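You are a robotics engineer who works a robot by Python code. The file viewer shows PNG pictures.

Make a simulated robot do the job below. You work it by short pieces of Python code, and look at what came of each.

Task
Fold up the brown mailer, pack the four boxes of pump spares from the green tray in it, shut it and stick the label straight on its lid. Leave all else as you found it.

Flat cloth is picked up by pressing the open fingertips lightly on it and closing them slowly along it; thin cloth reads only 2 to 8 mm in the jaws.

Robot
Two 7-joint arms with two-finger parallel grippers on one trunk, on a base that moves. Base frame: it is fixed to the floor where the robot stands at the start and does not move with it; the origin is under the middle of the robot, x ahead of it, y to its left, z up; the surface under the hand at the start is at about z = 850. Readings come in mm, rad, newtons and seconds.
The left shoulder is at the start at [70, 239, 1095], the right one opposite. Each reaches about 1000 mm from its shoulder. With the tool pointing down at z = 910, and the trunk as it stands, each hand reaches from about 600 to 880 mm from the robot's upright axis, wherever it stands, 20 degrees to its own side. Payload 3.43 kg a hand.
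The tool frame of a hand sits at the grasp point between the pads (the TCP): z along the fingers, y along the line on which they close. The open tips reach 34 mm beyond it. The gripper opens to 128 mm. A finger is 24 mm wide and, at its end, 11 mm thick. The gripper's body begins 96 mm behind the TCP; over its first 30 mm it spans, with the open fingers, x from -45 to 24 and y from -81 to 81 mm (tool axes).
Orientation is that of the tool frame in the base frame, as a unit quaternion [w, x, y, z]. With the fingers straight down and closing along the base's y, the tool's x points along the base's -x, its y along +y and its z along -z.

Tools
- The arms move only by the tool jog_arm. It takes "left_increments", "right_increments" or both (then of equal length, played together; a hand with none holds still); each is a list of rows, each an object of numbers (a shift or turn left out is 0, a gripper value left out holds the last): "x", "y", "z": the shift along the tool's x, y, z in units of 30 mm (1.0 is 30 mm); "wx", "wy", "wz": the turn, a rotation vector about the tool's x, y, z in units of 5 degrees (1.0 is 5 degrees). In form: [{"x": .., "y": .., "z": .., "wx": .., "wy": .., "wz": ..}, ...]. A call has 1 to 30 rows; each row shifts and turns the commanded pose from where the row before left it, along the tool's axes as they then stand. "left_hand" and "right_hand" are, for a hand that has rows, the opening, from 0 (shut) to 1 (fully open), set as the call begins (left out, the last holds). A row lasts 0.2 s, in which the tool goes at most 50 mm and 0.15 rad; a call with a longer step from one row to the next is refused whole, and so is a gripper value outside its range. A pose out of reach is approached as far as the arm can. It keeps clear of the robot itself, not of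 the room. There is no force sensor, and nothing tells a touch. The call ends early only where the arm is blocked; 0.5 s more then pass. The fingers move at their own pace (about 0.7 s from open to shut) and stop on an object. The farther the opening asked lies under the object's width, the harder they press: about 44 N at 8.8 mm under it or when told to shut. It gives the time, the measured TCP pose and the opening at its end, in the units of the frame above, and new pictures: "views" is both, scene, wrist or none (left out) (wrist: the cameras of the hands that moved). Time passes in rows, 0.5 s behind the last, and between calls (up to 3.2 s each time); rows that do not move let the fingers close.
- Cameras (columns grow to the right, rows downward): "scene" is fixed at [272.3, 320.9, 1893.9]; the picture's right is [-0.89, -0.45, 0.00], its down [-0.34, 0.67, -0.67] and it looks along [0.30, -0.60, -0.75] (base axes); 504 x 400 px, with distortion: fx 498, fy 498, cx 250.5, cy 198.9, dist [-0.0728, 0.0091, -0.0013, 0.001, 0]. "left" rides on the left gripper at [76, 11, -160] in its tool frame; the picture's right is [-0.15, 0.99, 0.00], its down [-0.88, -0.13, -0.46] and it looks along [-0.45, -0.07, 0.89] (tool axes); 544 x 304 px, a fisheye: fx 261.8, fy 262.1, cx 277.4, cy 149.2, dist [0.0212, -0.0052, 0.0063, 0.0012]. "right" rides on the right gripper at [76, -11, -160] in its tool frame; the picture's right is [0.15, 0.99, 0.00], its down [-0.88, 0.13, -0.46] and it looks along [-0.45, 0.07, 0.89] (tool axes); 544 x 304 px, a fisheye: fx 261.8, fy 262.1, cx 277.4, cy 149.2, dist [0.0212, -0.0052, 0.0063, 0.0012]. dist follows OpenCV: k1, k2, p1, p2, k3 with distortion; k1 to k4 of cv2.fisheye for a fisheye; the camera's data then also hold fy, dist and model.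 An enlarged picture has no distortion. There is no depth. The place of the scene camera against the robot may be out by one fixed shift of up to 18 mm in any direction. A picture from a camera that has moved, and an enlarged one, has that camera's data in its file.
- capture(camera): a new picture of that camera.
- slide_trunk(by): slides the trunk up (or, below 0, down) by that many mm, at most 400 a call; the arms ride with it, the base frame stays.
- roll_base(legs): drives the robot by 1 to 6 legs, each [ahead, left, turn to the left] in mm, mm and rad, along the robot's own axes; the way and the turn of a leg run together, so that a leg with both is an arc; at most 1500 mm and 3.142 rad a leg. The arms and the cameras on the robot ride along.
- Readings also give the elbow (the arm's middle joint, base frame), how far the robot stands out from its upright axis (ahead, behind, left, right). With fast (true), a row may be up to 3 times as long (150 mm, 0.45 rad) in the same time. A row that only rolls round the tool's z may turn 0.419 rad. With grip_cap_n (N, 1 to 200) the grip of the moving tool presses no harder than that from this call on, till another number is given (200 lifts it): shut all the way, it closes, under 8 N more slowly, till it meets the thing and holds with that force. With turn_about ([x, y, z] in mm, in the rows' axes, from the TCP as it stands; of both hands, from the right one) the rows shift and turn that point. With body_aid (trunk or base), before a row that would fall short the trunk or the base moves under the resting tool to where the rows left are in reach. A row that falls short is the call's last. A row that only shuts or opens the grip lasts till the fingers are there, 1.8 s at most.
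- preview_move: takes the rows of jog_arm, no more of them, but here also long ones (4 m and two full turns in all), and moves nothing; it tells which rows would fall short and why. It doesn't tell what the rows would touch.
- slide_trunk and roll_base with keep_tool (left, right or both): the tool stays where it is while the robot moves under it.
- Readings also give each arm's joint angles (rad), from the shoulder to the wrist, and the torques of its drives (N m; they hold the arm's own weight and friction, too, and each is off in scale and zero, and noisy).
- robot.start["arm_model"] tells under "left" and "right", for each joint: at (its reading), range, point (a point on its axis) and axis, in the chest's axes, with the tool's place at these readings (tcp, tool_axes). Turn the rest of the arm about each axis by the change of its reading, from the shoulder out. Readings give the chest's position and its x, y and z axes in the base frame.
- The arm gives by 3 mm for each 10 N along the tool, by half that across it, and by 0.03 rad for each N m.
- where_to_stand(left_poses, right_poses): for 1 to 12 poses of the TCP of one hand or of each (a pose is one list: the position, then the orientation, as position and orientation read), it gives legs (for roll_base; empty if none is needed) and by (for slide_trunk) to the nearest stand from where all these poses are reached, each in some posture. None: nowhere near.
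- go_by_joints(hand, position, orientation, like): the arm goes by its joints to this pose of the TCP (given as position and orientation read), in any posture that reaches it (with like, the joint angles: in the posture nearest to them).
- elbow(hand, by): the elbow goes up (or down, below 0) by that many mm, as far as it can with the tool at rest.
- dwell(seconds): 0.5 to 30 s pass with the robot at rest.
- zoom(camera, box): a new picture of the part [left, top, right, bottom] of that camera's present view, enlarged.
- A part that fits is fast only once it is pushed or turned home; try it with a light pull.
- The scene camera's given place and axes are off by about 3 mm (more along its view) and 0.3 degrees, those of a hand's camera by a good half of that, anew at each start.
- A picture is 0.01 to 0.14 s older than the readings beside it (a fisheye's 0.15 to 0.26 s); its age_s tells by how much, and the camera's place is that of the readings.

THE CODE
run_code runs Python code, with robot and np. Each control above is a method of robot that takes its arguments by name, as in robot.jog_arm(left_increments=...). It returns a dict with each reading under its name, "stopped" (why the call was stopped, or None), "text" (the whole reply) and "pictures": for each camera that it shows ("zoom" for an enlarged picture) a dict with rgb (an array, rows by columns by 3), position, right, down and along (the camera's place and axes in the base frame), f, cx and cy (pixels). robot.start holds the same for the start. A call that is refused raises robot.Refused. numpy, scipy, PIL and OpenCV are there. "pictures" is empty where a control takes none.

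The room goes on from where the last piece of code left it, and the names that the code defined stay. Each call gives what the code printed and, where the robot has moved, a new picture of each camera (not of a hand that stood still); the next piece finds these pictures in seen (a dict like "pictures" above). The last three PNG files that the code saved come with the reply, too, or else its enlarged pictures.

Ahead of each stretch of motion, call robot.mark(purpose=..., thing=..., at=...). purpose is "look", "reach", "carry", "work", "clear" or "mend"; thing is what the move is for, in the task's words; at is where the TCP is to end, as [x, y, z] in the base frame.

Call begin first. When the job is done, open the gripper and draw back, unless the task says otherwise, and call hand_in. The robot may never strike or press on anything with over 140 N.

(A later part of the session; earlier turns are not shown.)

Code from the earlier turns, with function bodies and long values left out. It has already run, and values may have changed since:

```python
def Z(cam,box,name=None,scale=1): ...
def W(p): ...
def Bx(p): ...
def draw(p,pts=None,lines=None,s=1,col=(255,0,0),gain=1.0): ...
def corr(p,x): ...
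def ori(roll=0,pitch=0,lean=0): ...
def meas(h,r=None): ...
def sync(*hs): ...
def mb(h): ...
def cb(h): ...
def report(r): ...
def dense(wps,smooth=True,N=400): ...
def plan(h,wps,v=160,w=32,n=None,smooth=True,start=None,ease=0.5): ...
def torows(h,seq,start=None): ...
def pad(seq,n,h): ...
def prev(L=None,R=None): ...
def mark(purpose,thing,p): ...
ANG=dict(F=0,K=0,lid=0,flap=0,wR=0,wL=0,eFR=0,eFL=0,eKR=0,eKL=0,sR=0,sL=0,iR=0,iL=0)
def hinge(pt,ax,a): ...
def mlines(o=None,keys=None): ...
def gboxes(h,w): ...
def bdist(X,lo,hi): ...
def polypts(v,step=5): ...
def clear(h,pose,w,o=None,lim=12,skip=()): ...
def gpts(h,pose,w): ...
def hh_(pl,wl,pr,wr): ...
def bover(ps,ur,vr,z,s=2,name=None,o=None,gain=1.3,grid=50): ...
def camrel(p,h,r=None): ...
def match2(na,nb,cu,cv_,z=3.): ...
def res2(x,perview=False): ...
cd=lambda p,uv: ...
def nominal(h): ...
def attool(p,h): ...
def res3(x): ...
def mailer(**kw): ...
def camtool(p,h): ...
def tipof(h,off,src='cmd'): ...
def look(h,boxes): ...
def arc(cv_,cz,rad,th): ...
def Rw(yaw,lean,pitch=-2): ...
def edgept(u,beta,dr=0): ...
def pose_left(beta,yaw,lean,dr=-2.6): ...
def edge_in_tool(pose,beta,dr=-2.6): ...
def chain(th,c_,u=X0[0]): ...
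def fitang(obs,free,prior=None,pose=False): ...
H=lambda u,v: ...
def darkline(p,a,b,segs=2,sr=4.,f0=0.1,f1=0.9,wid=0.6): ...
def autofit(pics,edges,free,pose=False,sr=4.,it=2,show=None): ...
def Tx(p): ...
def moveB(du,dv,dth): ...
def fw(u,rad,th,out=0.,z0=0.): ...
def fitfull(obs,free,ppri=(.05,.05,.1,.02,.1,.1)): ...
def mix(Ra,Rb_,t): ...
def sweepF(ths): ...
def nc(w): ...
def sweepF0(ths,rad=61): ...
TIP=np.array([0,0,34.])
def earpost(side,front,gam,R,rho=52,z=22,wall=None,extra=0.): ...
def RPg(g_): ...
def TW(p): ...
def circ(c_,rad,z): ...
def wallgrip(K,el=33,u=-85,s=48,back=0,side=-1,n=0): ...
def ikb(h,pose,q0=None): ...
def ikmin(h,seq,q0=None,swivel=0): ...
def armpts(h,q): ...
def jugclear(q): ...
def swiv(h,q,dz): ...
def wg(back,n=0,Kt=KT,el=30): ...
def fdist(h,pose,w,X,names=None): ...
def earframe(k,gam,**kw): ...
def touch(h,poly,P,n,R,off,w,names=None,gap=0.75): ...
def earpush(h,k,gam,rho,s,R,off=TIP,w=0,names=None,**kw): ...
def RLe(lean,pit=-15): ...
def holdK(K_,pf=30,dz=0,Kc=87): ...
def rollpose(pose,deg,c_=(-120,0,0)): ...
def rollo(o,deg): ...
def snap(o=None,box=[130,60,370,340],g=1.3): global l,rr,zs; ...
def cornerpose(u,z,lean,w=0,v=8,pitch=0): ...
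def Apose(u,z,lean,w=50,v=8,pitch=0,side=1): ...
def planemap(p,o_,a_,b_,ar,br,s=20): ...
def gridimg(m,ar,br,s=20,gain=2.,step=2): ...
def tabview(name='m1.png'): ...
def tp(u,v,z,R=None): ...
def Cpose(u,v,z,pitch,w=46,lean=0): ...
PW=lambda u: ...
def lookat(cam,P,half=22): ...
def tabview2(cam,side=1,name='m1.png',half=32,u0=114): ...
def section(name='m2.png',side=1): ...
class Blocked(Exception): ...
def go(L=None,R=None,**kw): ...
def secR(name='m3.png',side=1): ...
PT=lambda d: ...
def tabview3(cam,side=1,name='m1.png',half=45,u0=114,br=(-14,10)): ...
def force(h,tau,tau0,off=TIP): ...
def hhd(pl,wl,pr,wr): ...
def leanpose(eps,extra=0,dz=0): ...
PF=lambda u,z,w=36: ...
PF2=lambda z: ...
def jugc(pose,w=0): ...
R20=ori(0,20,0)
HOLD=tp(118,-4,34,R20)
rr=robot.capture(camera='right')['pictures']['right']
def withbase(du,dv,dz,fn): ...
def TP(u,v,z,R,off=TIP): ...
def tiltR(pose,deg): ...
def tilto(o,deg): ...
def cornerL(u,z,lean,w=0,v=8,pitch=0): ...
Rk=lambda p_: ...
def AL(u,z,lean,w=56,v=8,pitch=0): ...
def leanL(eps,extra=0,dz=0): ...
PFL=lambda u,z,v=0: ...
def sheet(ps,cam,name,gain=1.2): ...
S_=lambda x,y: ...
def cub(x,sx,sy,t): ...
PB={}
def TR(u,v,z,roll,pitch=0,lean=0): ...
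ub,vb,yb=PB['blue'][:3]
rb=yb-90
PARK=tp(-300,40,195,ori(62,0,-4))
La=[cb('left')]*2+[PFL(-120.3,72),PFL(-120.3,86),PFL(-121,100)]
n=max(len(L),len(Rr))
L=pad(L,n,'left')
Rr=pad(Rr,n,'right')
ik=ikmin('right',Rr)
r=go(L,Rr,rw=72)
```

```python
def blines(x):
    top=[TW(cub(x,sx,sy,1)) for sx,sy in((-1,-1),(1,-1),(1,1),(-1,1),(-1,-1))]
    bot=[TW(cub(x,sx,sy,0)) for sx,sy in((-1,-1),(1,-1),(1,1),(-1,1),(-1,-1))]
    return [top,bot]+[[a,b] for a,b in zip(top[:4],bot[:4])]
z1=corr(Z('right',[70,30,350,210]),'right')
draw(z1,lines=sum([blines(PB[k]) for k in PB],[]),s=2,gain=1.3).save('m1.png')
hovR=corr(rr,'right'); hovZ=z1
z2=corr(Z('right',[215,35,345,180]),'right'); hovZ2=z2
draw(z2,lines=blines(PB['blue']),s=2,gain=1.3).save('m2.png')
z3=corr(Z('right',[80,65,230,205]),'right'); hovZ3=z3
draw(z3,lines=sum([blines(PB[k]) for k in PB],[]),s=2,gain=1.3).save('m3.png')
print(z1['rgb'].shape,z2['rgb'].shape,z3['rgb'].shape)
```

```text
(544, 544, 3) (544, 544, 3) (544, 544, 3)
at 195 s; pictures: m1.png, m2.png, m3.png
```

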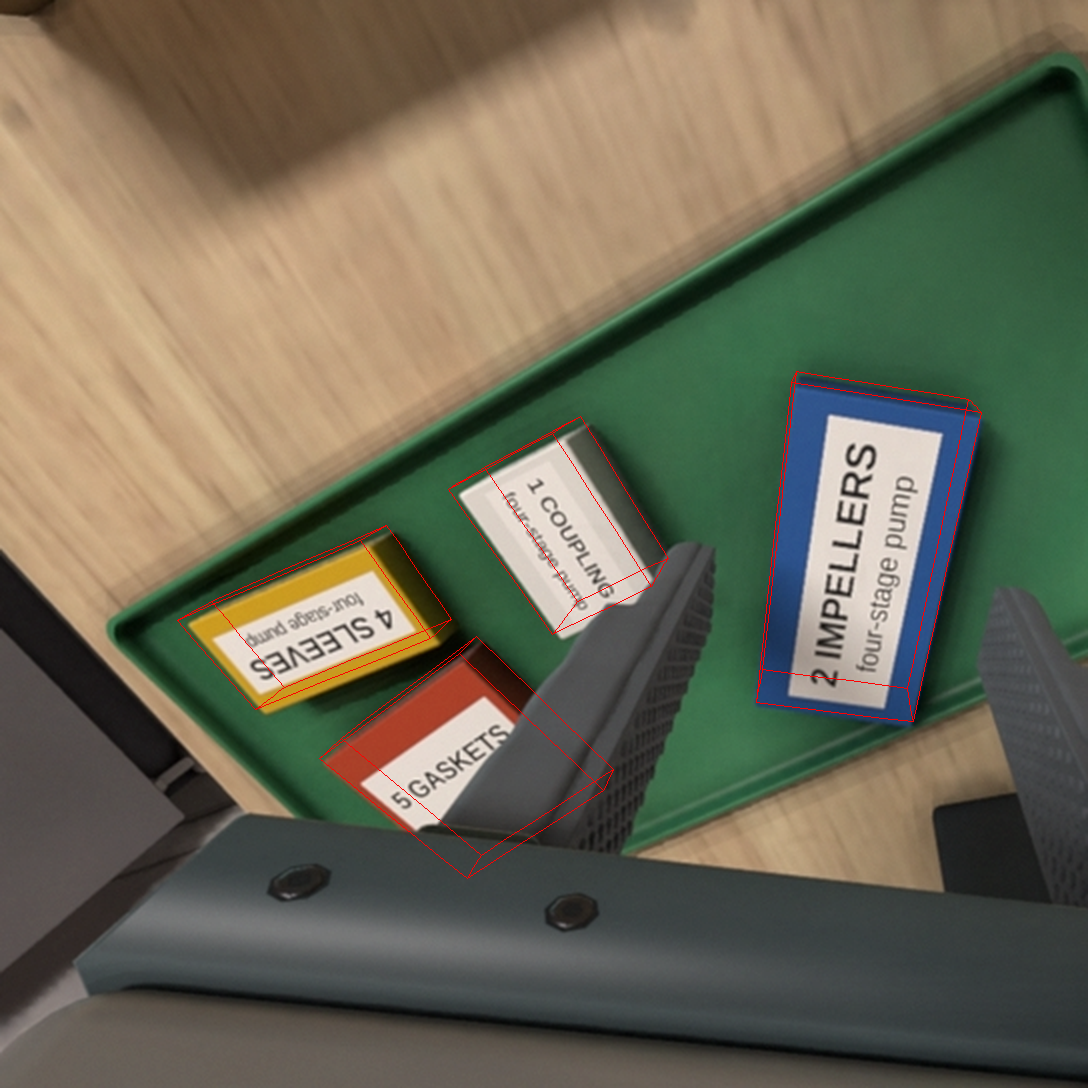

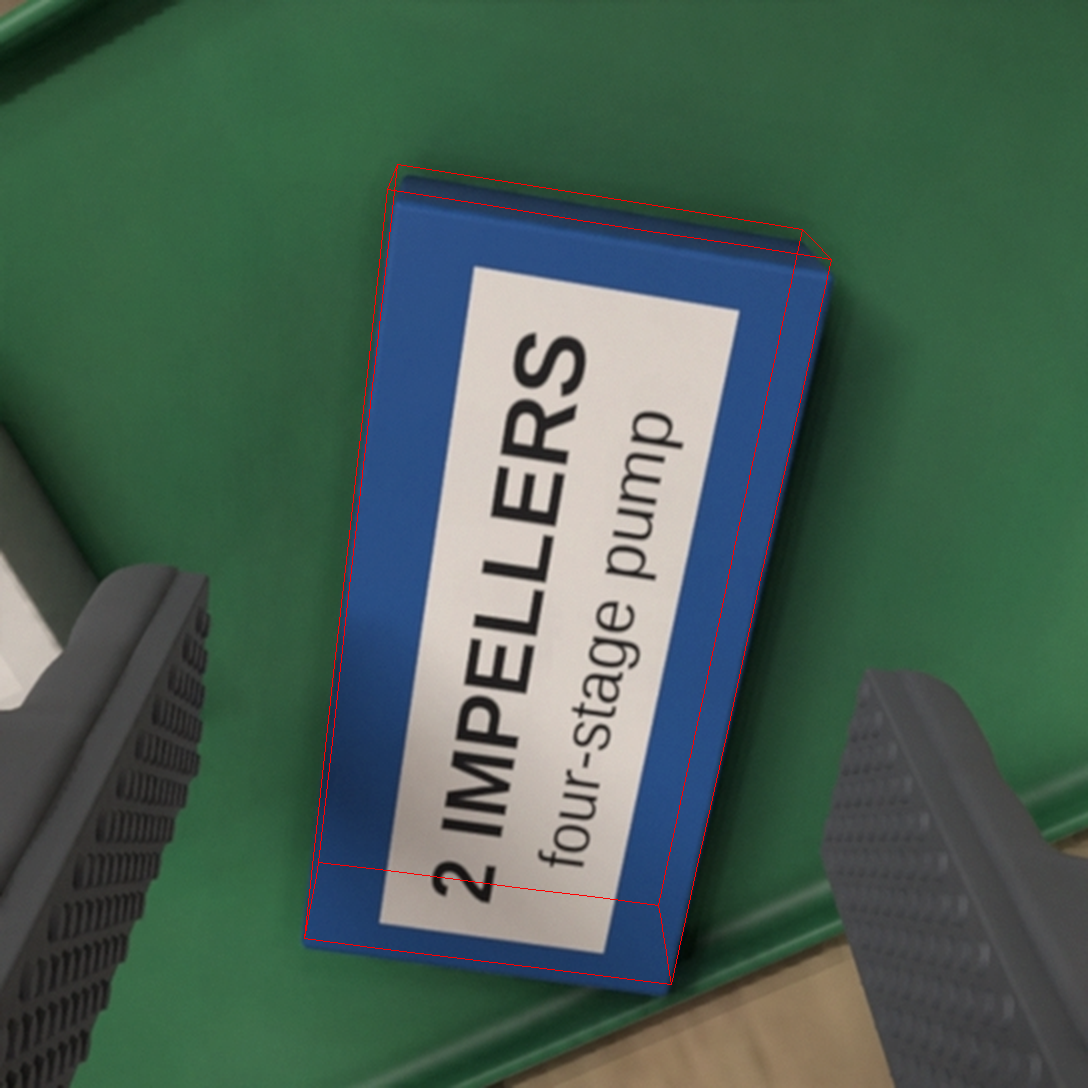

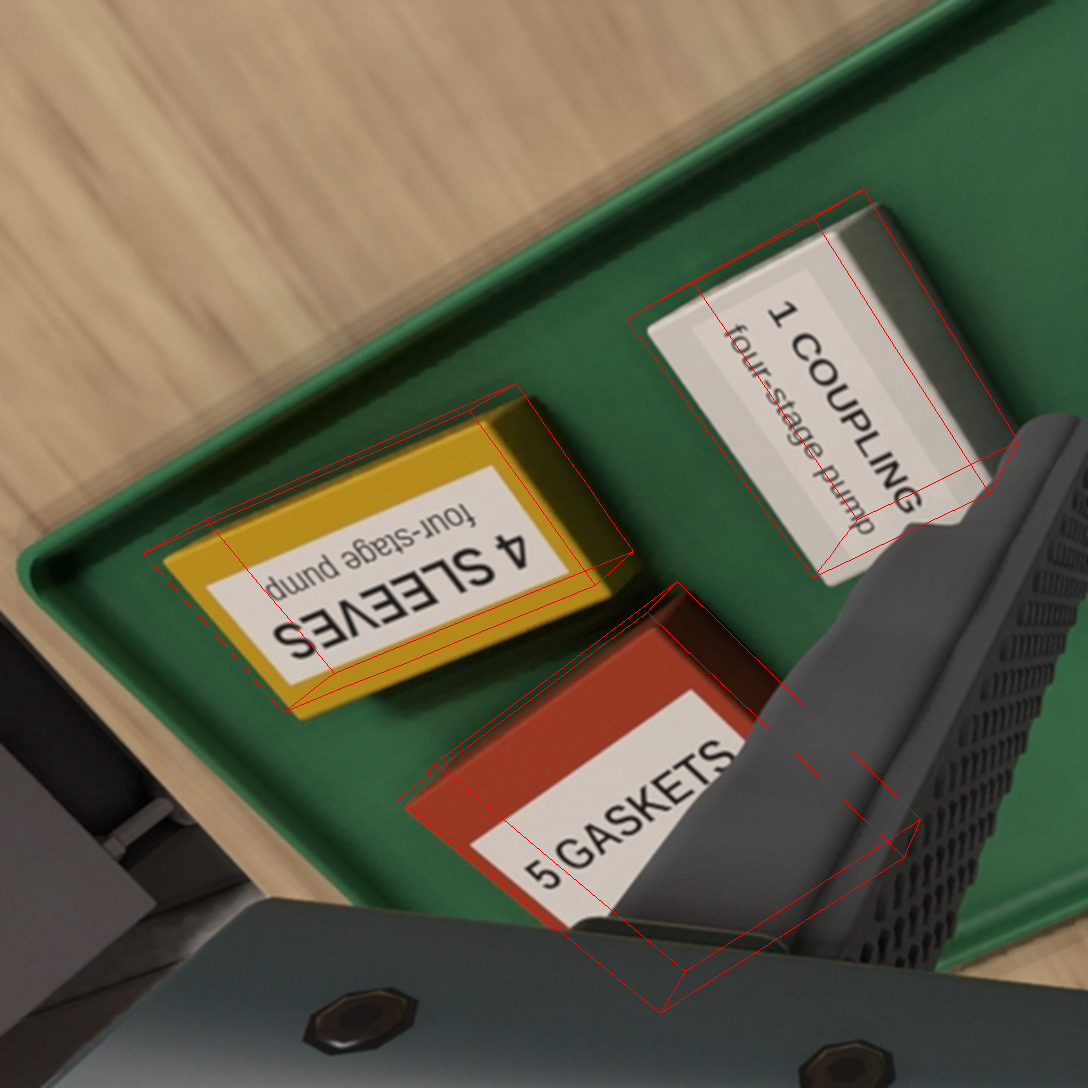

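```python
print(ANG); print(TIP)
print(mb('right')[0], Bx(rr['position'])- (cb('right')[1]@np.array([76,-11,-160])))
```

```text
{'F': np.float64(84.54630475156486), 'K': np.float64(84.57642456635301), 'lid': 0, 'flap': 0, 'wR': 0, 'wL': 0, 'eFR': 90, 'eFL': 90, 'eKR': 90, 'eKL': 90, 'sR': 90, 'sL': 90, 'iR': 180, 'iL': 180}
[ 0.  0. 34.]
[321.2  61.1  90.2] [319.2  59.2  87.1]
at 195 s; pictures: none, as the robot has not moved
```

```python
def heldpts(pose,a,b,h,dz):
    # a along tool x, b along tool y; bottom dz beyond the tip
    X=np.array([[sx*a/2,sy*b/2,34+dz-t*h] for sx in(-1,0,1) for sy in(-1,0,1) for t in(0,1)]); return X@pose[1].T+pose[0]
def chk(h,seq,w,held=None,lim=14,o=None):
    o=o or mailer(); P=np.concatenate([polypts(v) for k,v in o.items() if k not in('base','bottom','floor')])
    for i,s in enumerate(seq):
        c=clear(h,s,w,o,lim); m=''
        if held:
            X=(P-s[0])@s[1]; a,b,hh,dz=held
            d=bdist(X,np.array([-a/2,-b/2,34+dz-hh]),np.array([a/2,b/2,34+dz])).min()
            if d<lim: m='held %.1f'%d
        if c or m: print(i,(s[0]+s[1]@TIP).round(),c,m)
print(list(mailer().keys()))
G=TR(448.5,69.3,8,-119.8)
D=plan('right',[G],v=90)
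def at(pose,dz): return (pose[0]+np.array([0,0,dz]),pose[1])
PL=tp(-62,12,7.3,ori(0))
C=plan('right',[at(G,25),tp(290,45,80,ori(-100)),tp(190,15,108,ori(-68)),tp(60,8,112,ori(-28)),tp(-45,11,95,ori(-2)),tp(-62,12,50,ori(0)),PL],v=170,w=40,start=G)
print(len(D),len(C)); chk('right',C,50,held=(98.4,51.3,22.8,4.5),lim=20)
prev(None,D+C)
```

```text
['base', 'F', 'K', 'lid', 'flap', 'wR', 'eKR', 'eFR', 'sR', 'iR', 'wL', 'eKL', 'eFL', 'sL', 'iL']
4 20
10 [115.   9. 111.] [('lid', 'body', 18.8), ('flap', 'body', 12.1)] 
11 [ 90.   8. 112.] [('flap', 'body', 15.2)] 
12 [ 65.   8. 112.] [('flap', 'body', 19.7)] 
17 [-62.  12.  56.] [('sL', 'f+1', 18.3), ('iL', 'f+1', 13.4)] held 19.9
18 [-62.  12.  24.] [('eKL', 'f+1', 14.8), ('eFL', 'f+1', 16.6), ('sL', 'f+1', 16.5), ('iL', 'f+1', 11.0)] held 16.9
19 [-62.  12.   7.] [('base', 'f+0', 6.5), ('eKL', 'f+1', 14.8), ('eFL', 'f+1', 15.9), ('sL', 'f+1', 16.5), ('iL', 'f+1', 11.0)] held 15.3
preview: every row is in reach
at 195 s; pictures: scene
```

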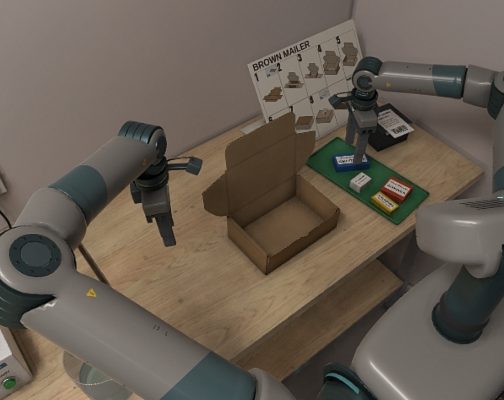

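```python
C=plan('right',[at(G,25),tp(290,40,80,ori(-100)),tp(190,0,108,ori(-68)),tp(60,-6,112,ori(-28)),tp(-45,7,95,ori(-2)),tp(-62,12,50,ori(0)),PL],v=170,w=40,start=G)
chk('right',C,50,held=(98.4,51.3,22.8,4.5),lim=20)
mark('reach','blue box of pump spares',G[0])
r=go(None,D)
r=go(None,[G],rw=46)
print(tipof('right',TIP,'m'))
rr=robot.capture(camera='right')['pictures']['right']
draw(corr(rr,'right'),lines=blines(PB['blue']),s=2,gain=1.3).save('m1.png')
```

```text
17 [-62.  12.  57.] [('sL', 'f+1', 18.3), ('iL', 'f+1', 13.5)] 
18 [-62.  12.  24.] [('eKL', 'f+1', 14.8), ('eFL', 'f+1', 16.6), ('sL', 'f+1', 16.5), ('iL', 'f+1', 11.0)] held 16.9
19 [-62.  12.   7.] [('base', 'f+0', 6.5), ('eKL', 'f+1', 14.8), ('eFL', 'f+1', 15.9), ('sL', 'f+1', 16.5), ('iL', 'f+1', 11.0)] held 15.3
L tcp [-300.8   38.3  226.9] meas-cmd [ 1.5 -1.7 -2. ] [-0.4  0.4  0.3] w 40.1 elb [-582. -162.  534.] q [ 2.2  0.5 -2.1  1.7 -1.1  1.3 -1. ]
R tcp [323.8  61.5  45.7] meas-cmd [ 0.4 -2.2  3.7] [ 0.3 -0.8  0.2] w 71.7 elb [ 441. -251.  366.] q [ 1.8  1.  -2.   1.6 -1.5  1.3 -0.6]
t 196.6 chest [-149.4 -556.1  332.8]
L tcp [-301.    38.3  226.9] meas-cmd [ 1.4 -1.7 -2. ] [-0.4  0.4  0.3] w 40.1 elb [-582. -162.  534.] q [ 2.2  0.5 -2.1  1.7 -1.1  1.3 -1. ]
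R tcp [324.7  61.7  44.4] meas-cmd [ 1.3 -2.   2.4] [ 0.2 -0.6  0.3] w 51.7 elb [ 443. -248.  365.] q [ 1.8  1.  -2.   1.5 -1.5  1.3 -0.6]
t 197.5 chest [-149.5 -556.2  332.8]
[325.1  61.9  10.4]
at 197 s; pictures: scene, right, m1.png
```

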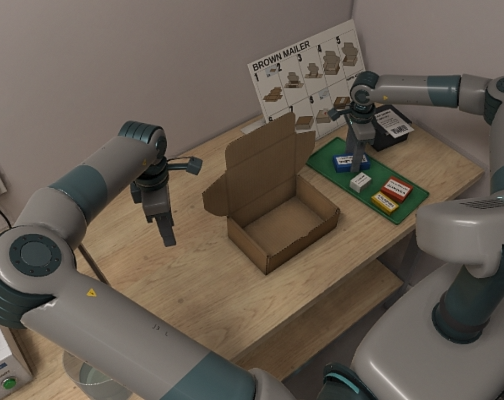

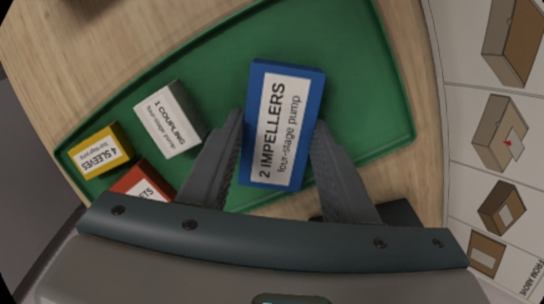

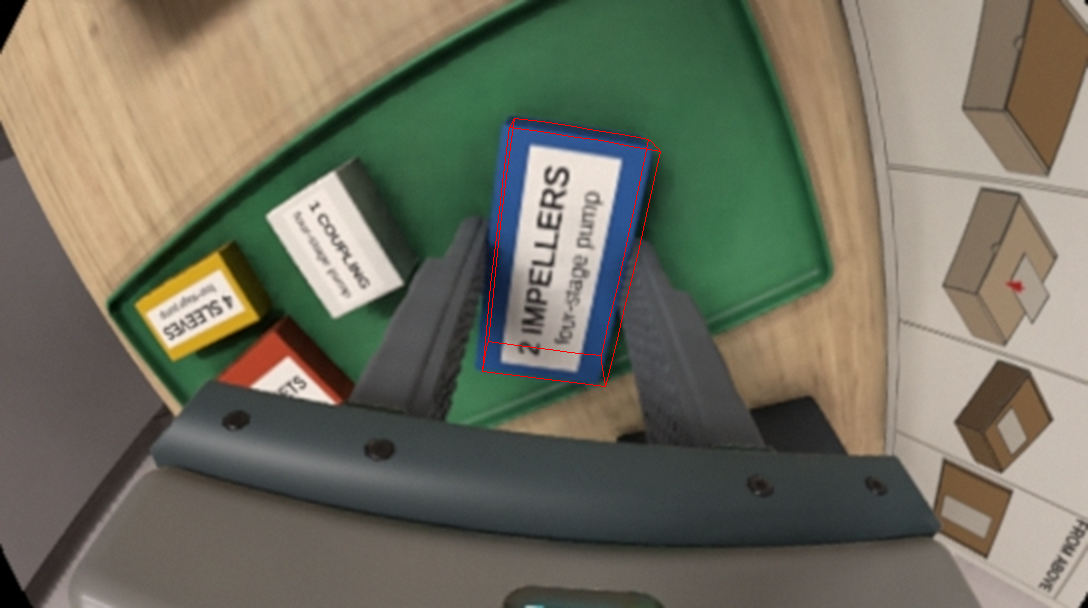

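```python
PL=tp(-62,12,8.0,ori(0))
C=plan('right',[at(G,25),tp(290,40,80,ori(-100)),tp(190,0,108,ori(-68)),tp(60,-6,112,ori(-28)),tp(-45,7,95,ori(-2)),tp(-62,12,50,ori(0)),tp(-62,12,16,ori(0))],v=170,w=40)+[tp(-62,12,10,ori(0)),PL]
mark('carry','blue box of pump spares',PL[0])
r=go(None,C)
print(tipof('right',TIP,'m'))
snap()
```

```text
L tcp [-302.2   38.4  226.4] meas-cmd [ 0.1 -1.6 -2.5] [-0.5  0.1  0.5] w 40.1 elb [-581. -162.  534.] q [ 2.2  0.5 -2.1  1.7 -1.1  1.3 -1. ]
R tcp [-63.2   9.4  45.3] meas-cmd [-1.2 -2.6  3.3] [ 0.3 -0.2 -0.2] w 51.7 elb [249. -95. 369.] q [ 1.7  0.5 -1.9  1.8 -1.6  1.3 -1.8]
t 202.1 chest [-150.2 -557.2  333.9]
[-63.1   9.5  11.3]
at 202 s; pictures: scene, right, m1.png, m2.png, m3.png
```

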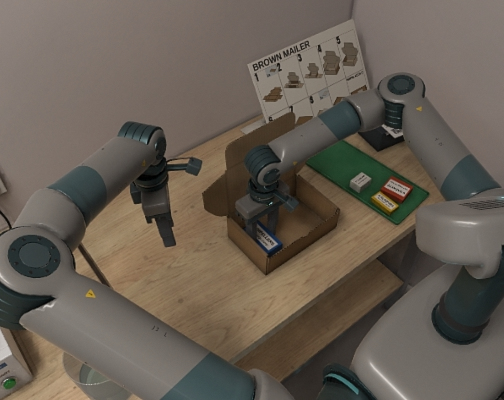

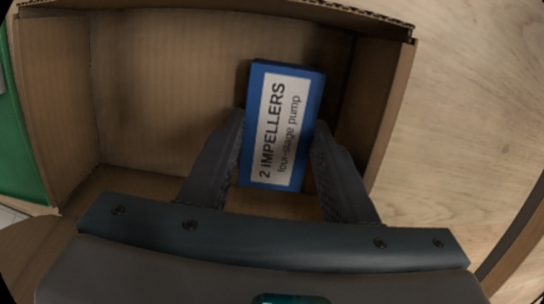

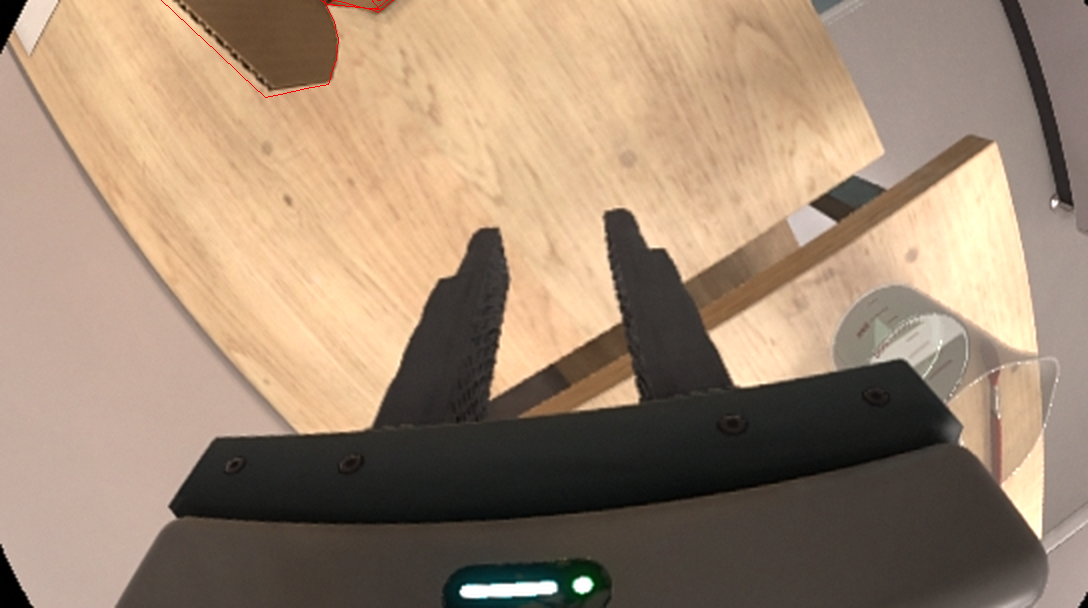

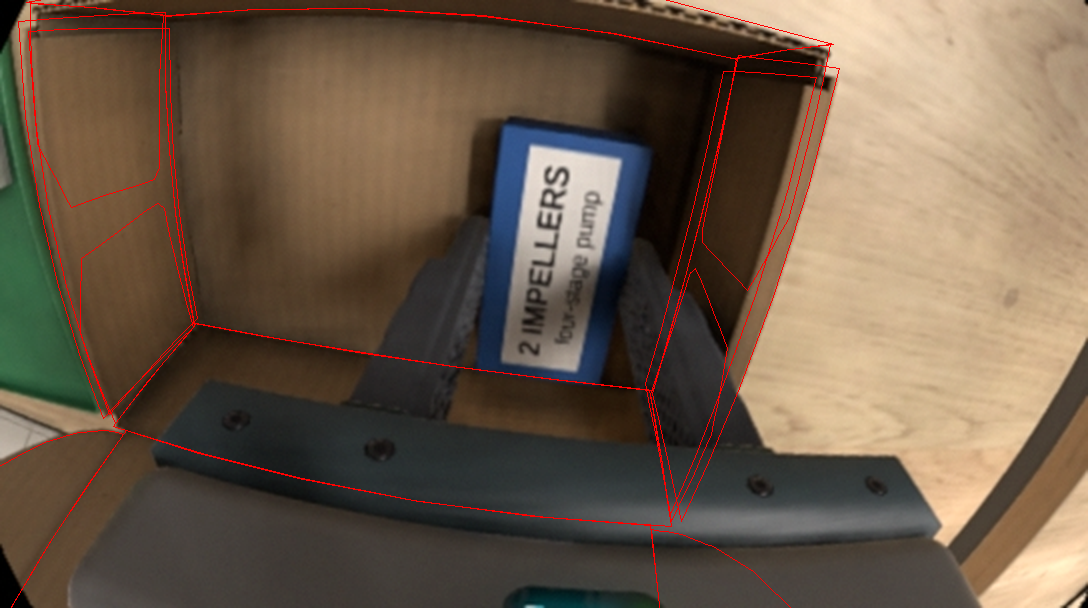

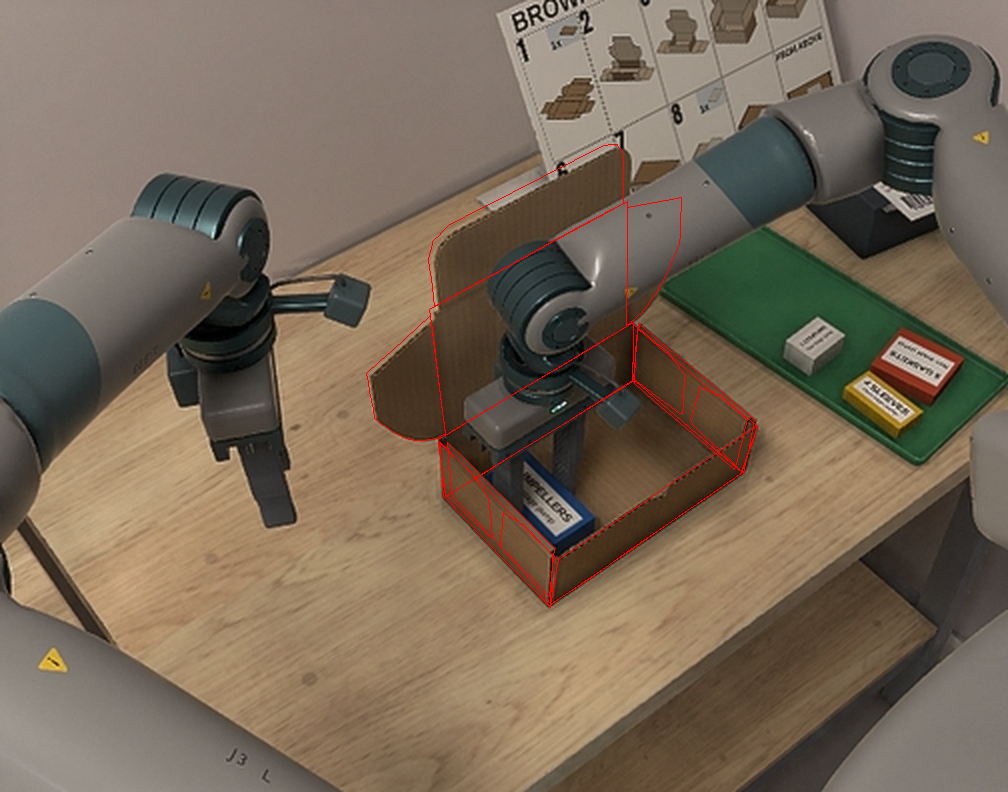

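```python
G=TR(471.2,-85.5,6.0,-76.2); HV=at(G,40)
s0=tp(-62,11,7,ori(0))
U1=[s0]+plan('right',[tp(-61,11,45,ori(0)),tp(-35,5,92,ori(-4)),tp(90,-25,108,ori(-30)),tp(230,-65,95,ori(-58)),at(G,62),HV],v=200,w=42,start=s0)
print(len(U1)); chk('right',U1,58,lim=14)
if prev(None,U1):
    mark('clear','blue box of pump spares',U1[4][0])
    r=go(None,U1[:1],rw=58)
    mark('reach','red box of pump spares',HV[0])
    k=4
    r=go(None,U1[1:k+2])
    r=go(None,U1[k+2:],rw=86)
rr=robot.capture(camera='right')['pictures']['right']
z1=corr(Z('right',[150,0,400,250]),'right')
draw(z1,lines=sum([blines(PB[k]) for k in('red','yellow','white')],[]),s=2,gain=1.3).save('m1.png')
```

```text
16
0 [-62.  11.   7.] [('base', 'f+0', 6.2), ('eKL', 'f+1', 10.8), ('eFL', 'f+1', 11.8), ('sL', 'f+1', 12.5), ('iL', 'f+1', 7.0)] 
1 [-62.  11.  26.] [('eKL', 'f+1', 11.1), ('eFL', 'f+1', 12.8), ('sL', 'f+1', 12.8), ('iL', 'f+1', 7.3)] 
preview: every row is in reach
L tcp [-301.5   39.4  227.5] meas-cmd [ 0.9 -0.6 -1.4] [-0.5  0.1  0.5] w 40.1 elb [-581. -161.  538.] q [ 2.2  0.5 -2.1  1.7 -1.1  1.3 -1. ]
R tcp [-59.4   9.   40.2] meas-cmd [ 2.6 -2.  -0.8] [ 0.3 -1.  -0.2] w 57.3 elb [244. -92. 368.] q [ 1.7  0.5 -1.9  1.8 -1.6  1.3 -1.8]
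t 203.7 chest [-150.7 -554.9  333.8]
L tcp [-301.3   39.5  227.7] meas-cmd [ 1.1 -0.5 -1.2] [-0.5  0.1  0.5] w 40.1 elb [-585. -164.  534.] q [ 2.2  0.5 -2.1  1.7 -1.1  1.3 -1. ]
R tcp [ 34.8 -15.2 138.4] meas-cmd [ 2.4 -4.5 -0.7] [ 0.7 -0.4 -0. ] w 57.3 elb [ 341. -156.  424.] q [ 1.9  0.7 -1.8  2.  -1.4  1.4 -1.5]
t 205.3 chest [-151.6 -556.6  332.7]
L tcp [-301.9   39.1  225.9] meas-cmd [ 0.5 -0.9 -3. ] [-0.4  0.4  0.4] w 40.1 elb [-580. -161.  536.] q [ 2.2  0.5 -2.1  1.7 -1.1  1.3 -1. ]
R tcp [345.2 -94.6  81.3] meas-cmd [-0.1 -3.4  1.3] [ 0.1 -0.6  0.1] w 85.4 elb [ 506. -395.  354.] q [ 1.8  1.4 -1.9  2.  -1.6  1.5 -1.2]
t 208.6 chest [-148.  -557.5  337.5]
at 209 s; pictures: scene, right, m1.png
```

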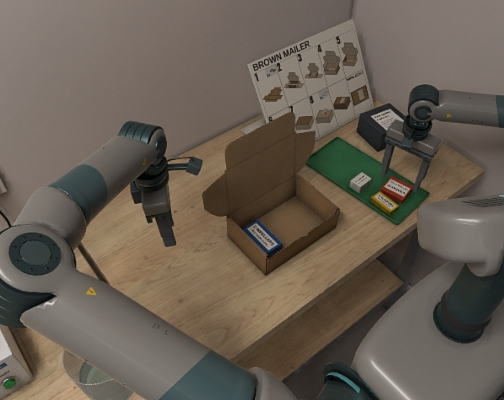

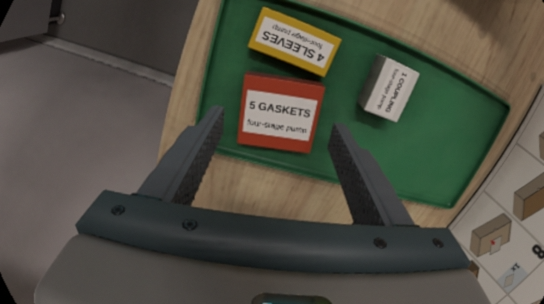

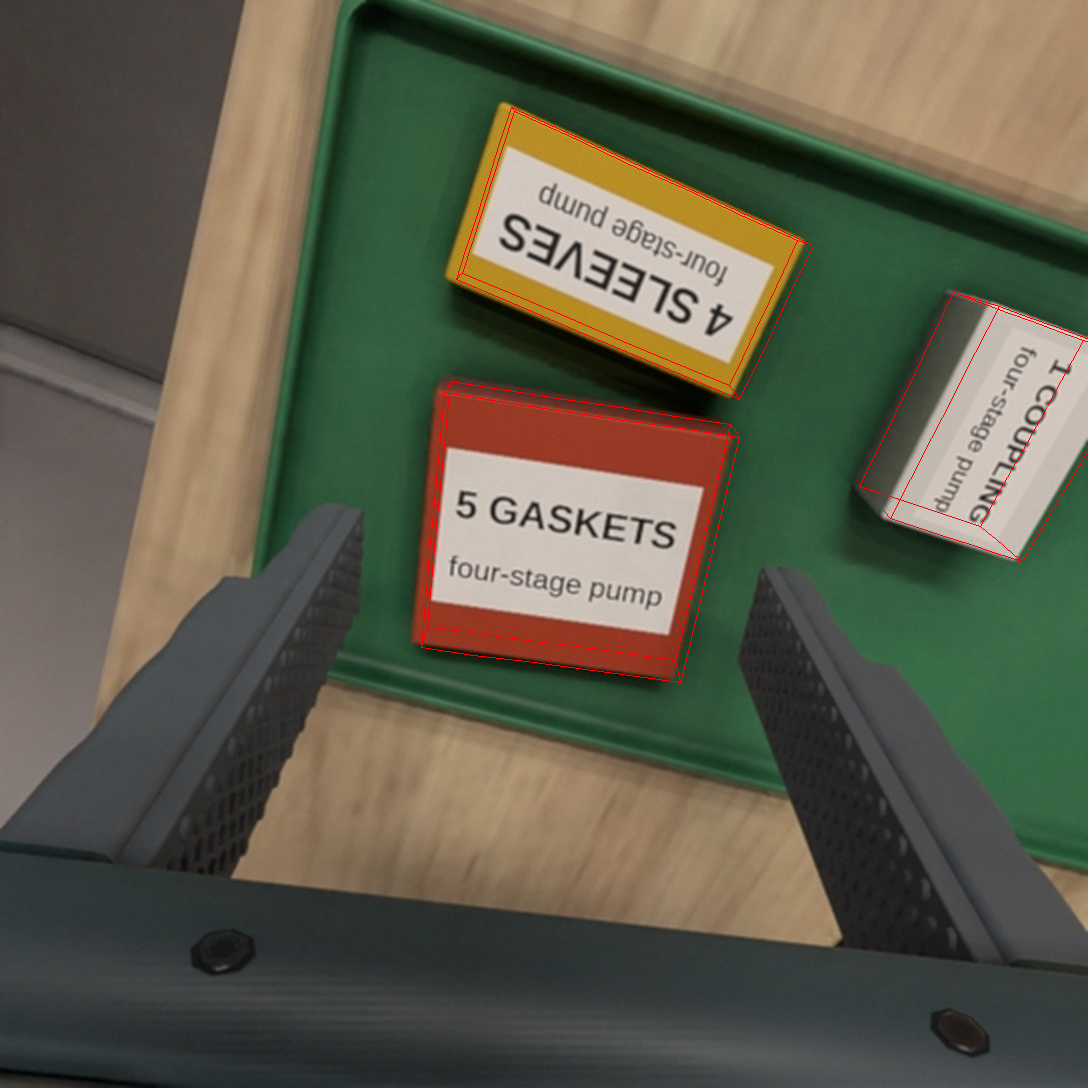

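```python
G=TR(471.2,-85.0,5.5,-76.2)
mark('reach','red box of pump spares',G[0])
r=go(None,plan('right',[G],v=80))
r=go(None,[G],rw=64)
print(tipof('right',TIP,'m'))
IN={'blue':np.array([-61.5,9.5,90,98.4,51.7,22.8,2.4])}
def ilines(x):
    top=[W(cub(x,sx,sy,1)) for sx,sy in((-1,-1),(1,-1),(1,1),(-1,1),(-1,-1))]
    bot=[W(cub(x,sx,sy,0)) for sx,sy in((-1,-1),(1,-1),(1,1),(-1,1),(-1,-1))]
    return [top,bot]+[[a,b] for a,b in zip(top[:4],bot[:4])]
zs=corr(Z('scene',[220,165,345,290]),'scene')
draw(zs,lines=mlines(mailer())+ilines(IN['blue']),s=2,gain=1.5).save('m1.png')
```

```text
L tcp [-301.8   39.   226.1] meas-cmd [ 0.5 -1.  -2.8] [-0.4  0.4  0.4] w 40.1 elb [-584. -163.  534.] q [ 2.2  0.5 -2.1  1.7 -1.1  1.3 -1. ]
R tcp [345.1 -94.9  41.7] meas-cmd [-0.2 -4.3  2.2] [ 0.2 -0.6  0.1] w 85.4 elb [ 506. -386.  347.] q [ 1.8  1.4 -2.   2.  -1.6  1.4 -1.2]
t 209.9 chest [-149.1 -558.2  333.5]
L tcp [-302.    39.1  225.9] meas-cmd [ 0.4 -0.9 -3. ] [-0.4  0.4  0.4] w 40.1 elb [-584. -163.  534.] q [ 2.2  0.5 -2.1  1.7 -1.1  1.3 -1. ]
R tcp [345.6 -93.5  41.5] meas-cmd [ 0.3 -2.9  2. ] [ 0.1 -0.6  0.1] w 68.3 elb [ 506. -386.  347.] q [ 1.8  1.4 -2.   2.  -1.6  1.4 -1.2]
t 210.5 chest [-149.1 -558.2  333.5]
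[345.9 -93.5   7.5]
at 211 s; pictures: scene, right, m1.png
```

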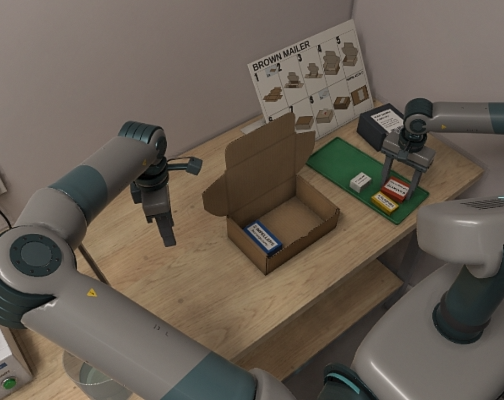

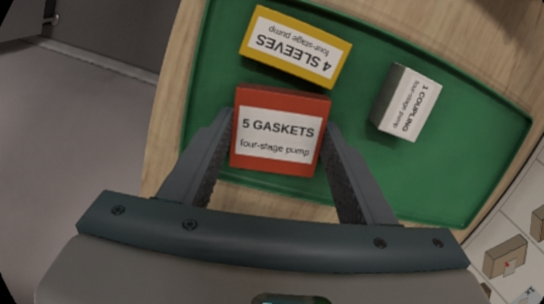

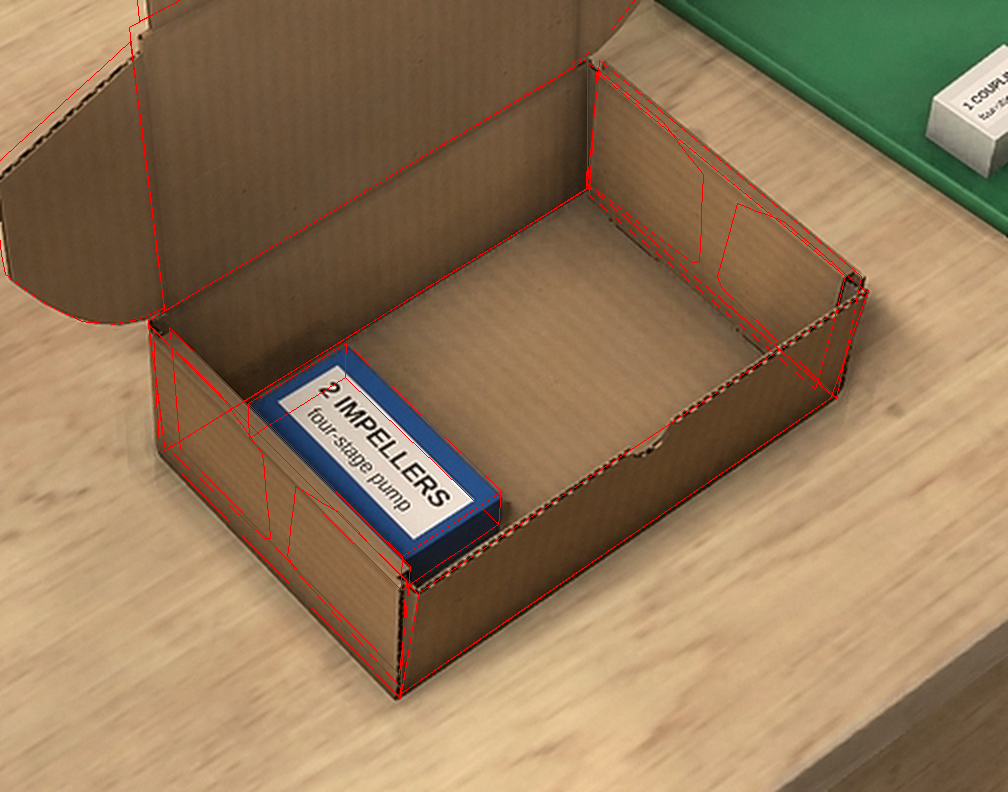

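```python
PL=tp(16.5,33,4.2,ori(0))
C=plan('right',[at(G,28),tp(310,-80,75,ori(-64)),tp(200,-35,106,ori(-38)),tp(80,10,108,ori(-10)),tp(22,29,85,ori(0)),tp(16.5,33,45,ori(0)),tp(16.5,33,13,ori(0))],v=170,w=40)+[at(PL,2.5),PL]
chk('right',C,68,held=(66.4,69.6,14,3.5),lim=14)
if prev(None,C):
    mark('carry','red box of pump spares',PL[0])
    r=go(None,C)
print(tipof('right',TIP,'m'))
snap(box=[200,130,370,300])
```

```text
14 [16. 33. 29.] [('lid', 'body', 13.3)] held 12.5
15 [16. 33. 13.] [('base', 'f+0', 12.2), ('lid', 'body', 11.8)] held 11.0
16 [16. 33.  7.] [('base', 'f+0', 5.9), ('lid', 'body', 11.2)] held 10.5
17 [16. 33.  4.] [('base', 'f+0', 3.4), ('lid', 'body', 11.0)] held 10.2
preview: every row is in reach
L tcp [-303.3   38.4  226.8] meas-cmd [-0.9 -1.6 -2.1] [-0.5  0.1  0.4] w 40.1 elb [-581. -166.  535.] q [ 2.2  0.5 -2.1  1.7 -1.1  1.3 -1. ]
R tcp [14.5 30.9 40.7] meas-cmd [-2.  -2.1  2.5] [ 0.7 -0.3 -0.1] w 68.3 elb [ 305. -121.  367.] q [ 1.7  0.6 -1.9  1.8 -1.6  1.3 -1.9]
t 214.5 chest [-151.8 -555.8  333.9]
[14.7 31.3  6.7]
at 215 s; pictures: scene, right, m1.png, m2.png, m3.png
```

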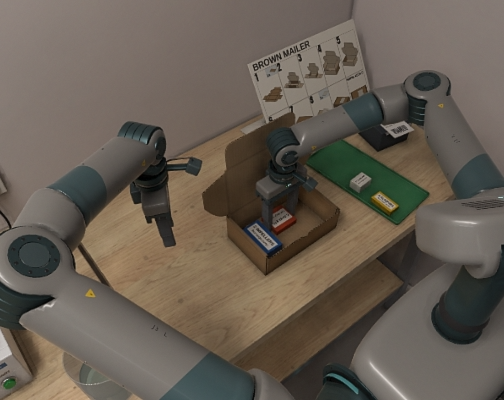

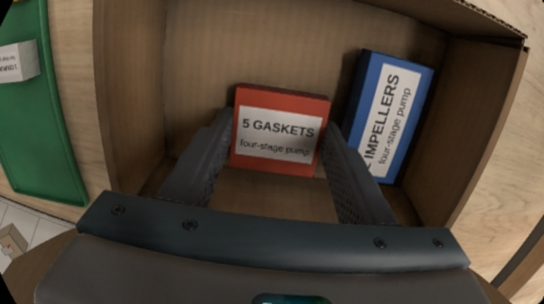

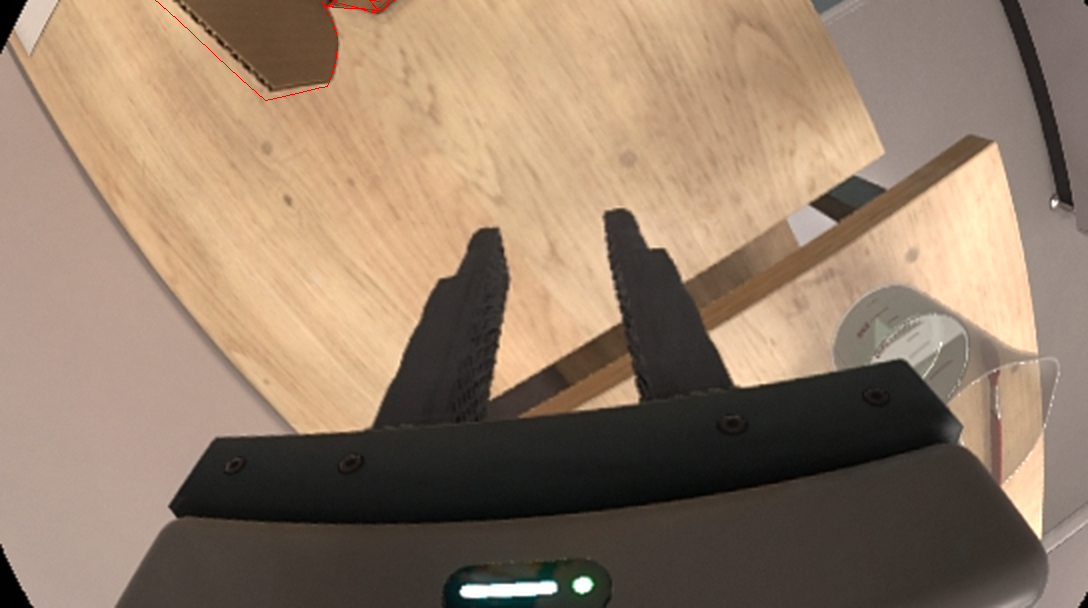

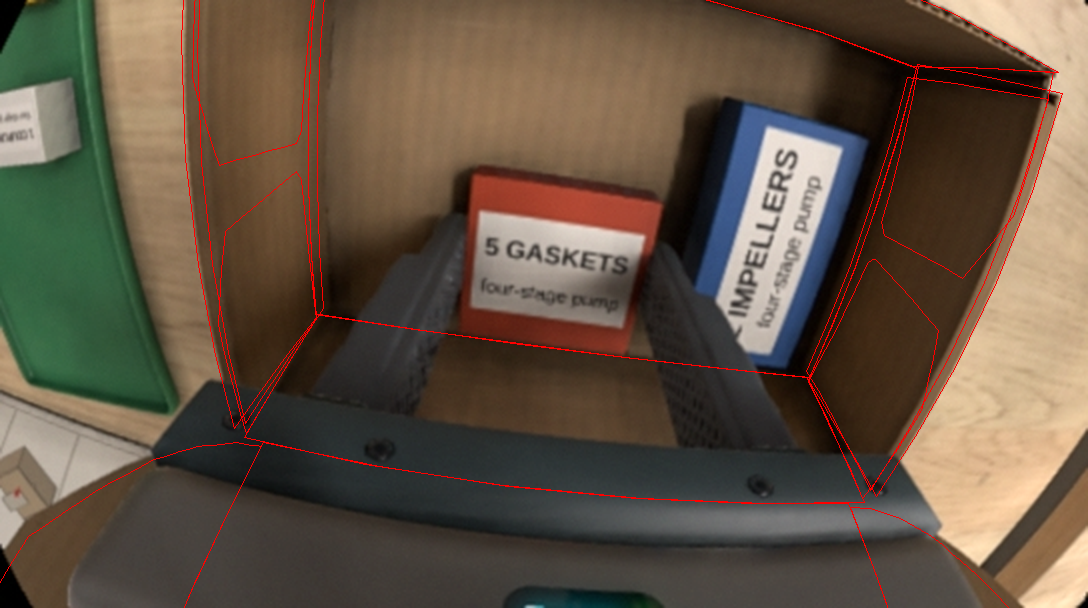

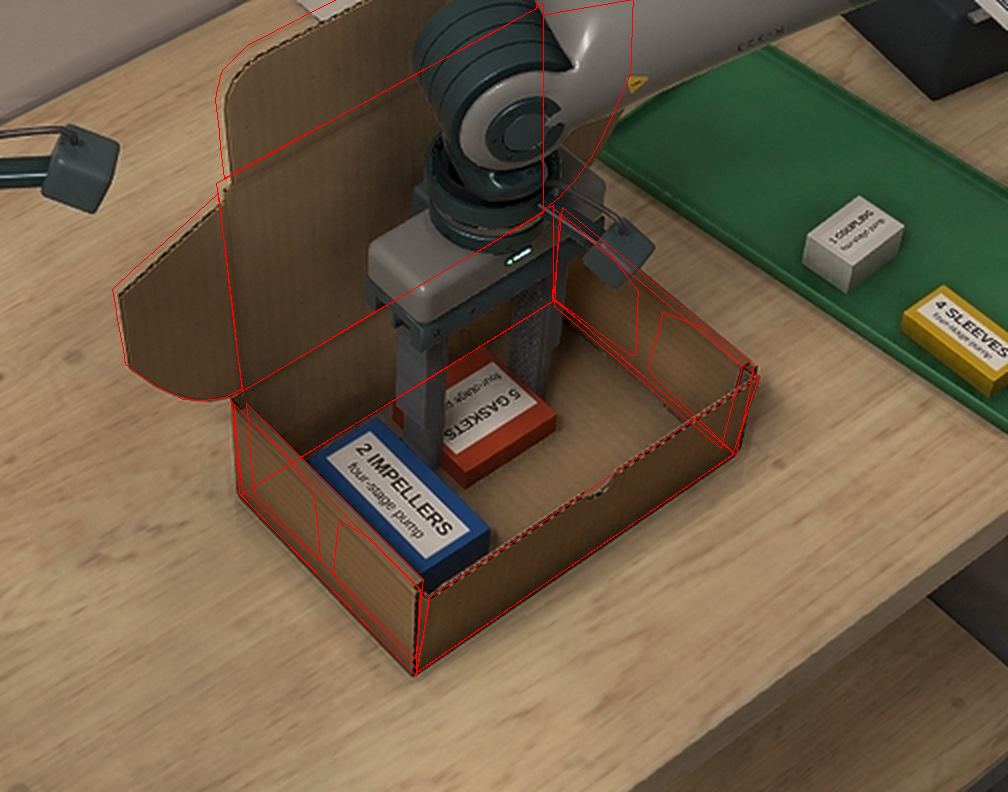

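```python
IN['red']=np.array([15.3,31,0,69,66.4,14,2.4])
G=TR(405.3,-98.5,5.5,-89.3); HV=at(G,35)
s0=tp(16.5,33,4.0,ori(0))
U1=[s0]+plan('right',[tp(17,32,45,ori(0)),tp(35,10,92,ori(-10)),tp(125,-45,106,ori(-45)),tp(225,-90,88,ori(-78)),at(G,55),HV],v=200,w=42,start=s0)
print(len(U1)); chk('right',U1,80,lim=14)
if prev(None,U1):
    mark('clear','red box of pump spares',U1[4][0])
    r=go(None,U1[:1],rw=74.5)
    mark('reach','yellow box of pump spares',HV[0])
    r=go(None,U1[1:])
rr=robot.capture(camera='right')['pictures']['right']
z1=corr(Z('right',[170,30,400,260]),'right')
draw(z1,lines=sum([blines(PB[k]) for k in('yellow','white')],[]),s=2,gain=1.3).save('m1.png')
```

```text
15
0 [16. 33.  4.] [('base', 'f+0', 3.2), ('lid', 'body', 11.0)] 
1 [17. 33. 24.] [('lid', 'body', 13.1)] 
preview: every row is in reach
L tcp [-303.2   38.8  226.7] meas-cmd [-0.8 -1.2 -2.2] [-0.5  0.1  0.4] w 40.1 elb [-581. -166.  535.] q [ 2.2  0.5 -2.1  1.7 -1.1  1.3 -1. ]
R tcp [16.3 29.8 38. ] meas-cmd [-0.2 -3.2  0. ] [ 0.2 -0.8 -0.1] w 74.3 elb [ 305. -121.  363.] q [ 1.7  0.6 -1.9  1.8 -1.6  1.3 -1.9]
t 215.7 chest [-151.9 -555.3  333.7]
L tcp [-301.3   38.5  226.9] meas-cmd [ 1.1 -1.5 -2. ] [-0.5  0.3  0.4] w 40.1 elb [-583. -165.  537.] q [ 2.2  0.5 -2.1  1.7 -1.1  1.3 -1. ]
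R tcp [ 280.2 -105.5   75.7] meas-cmd [ 0.9 -1.6  1.2] [ 0.3 -0.6  0.1] w 74.3 elb [ 496. -360.  360.] q [ 1.9  1.3 -2.   2.2 -1.6  1.4 -0.8]
t 219.8 chest [-149.6 -557.2  334.5]
at 220 s; pictures: scene, right, m1.png
```

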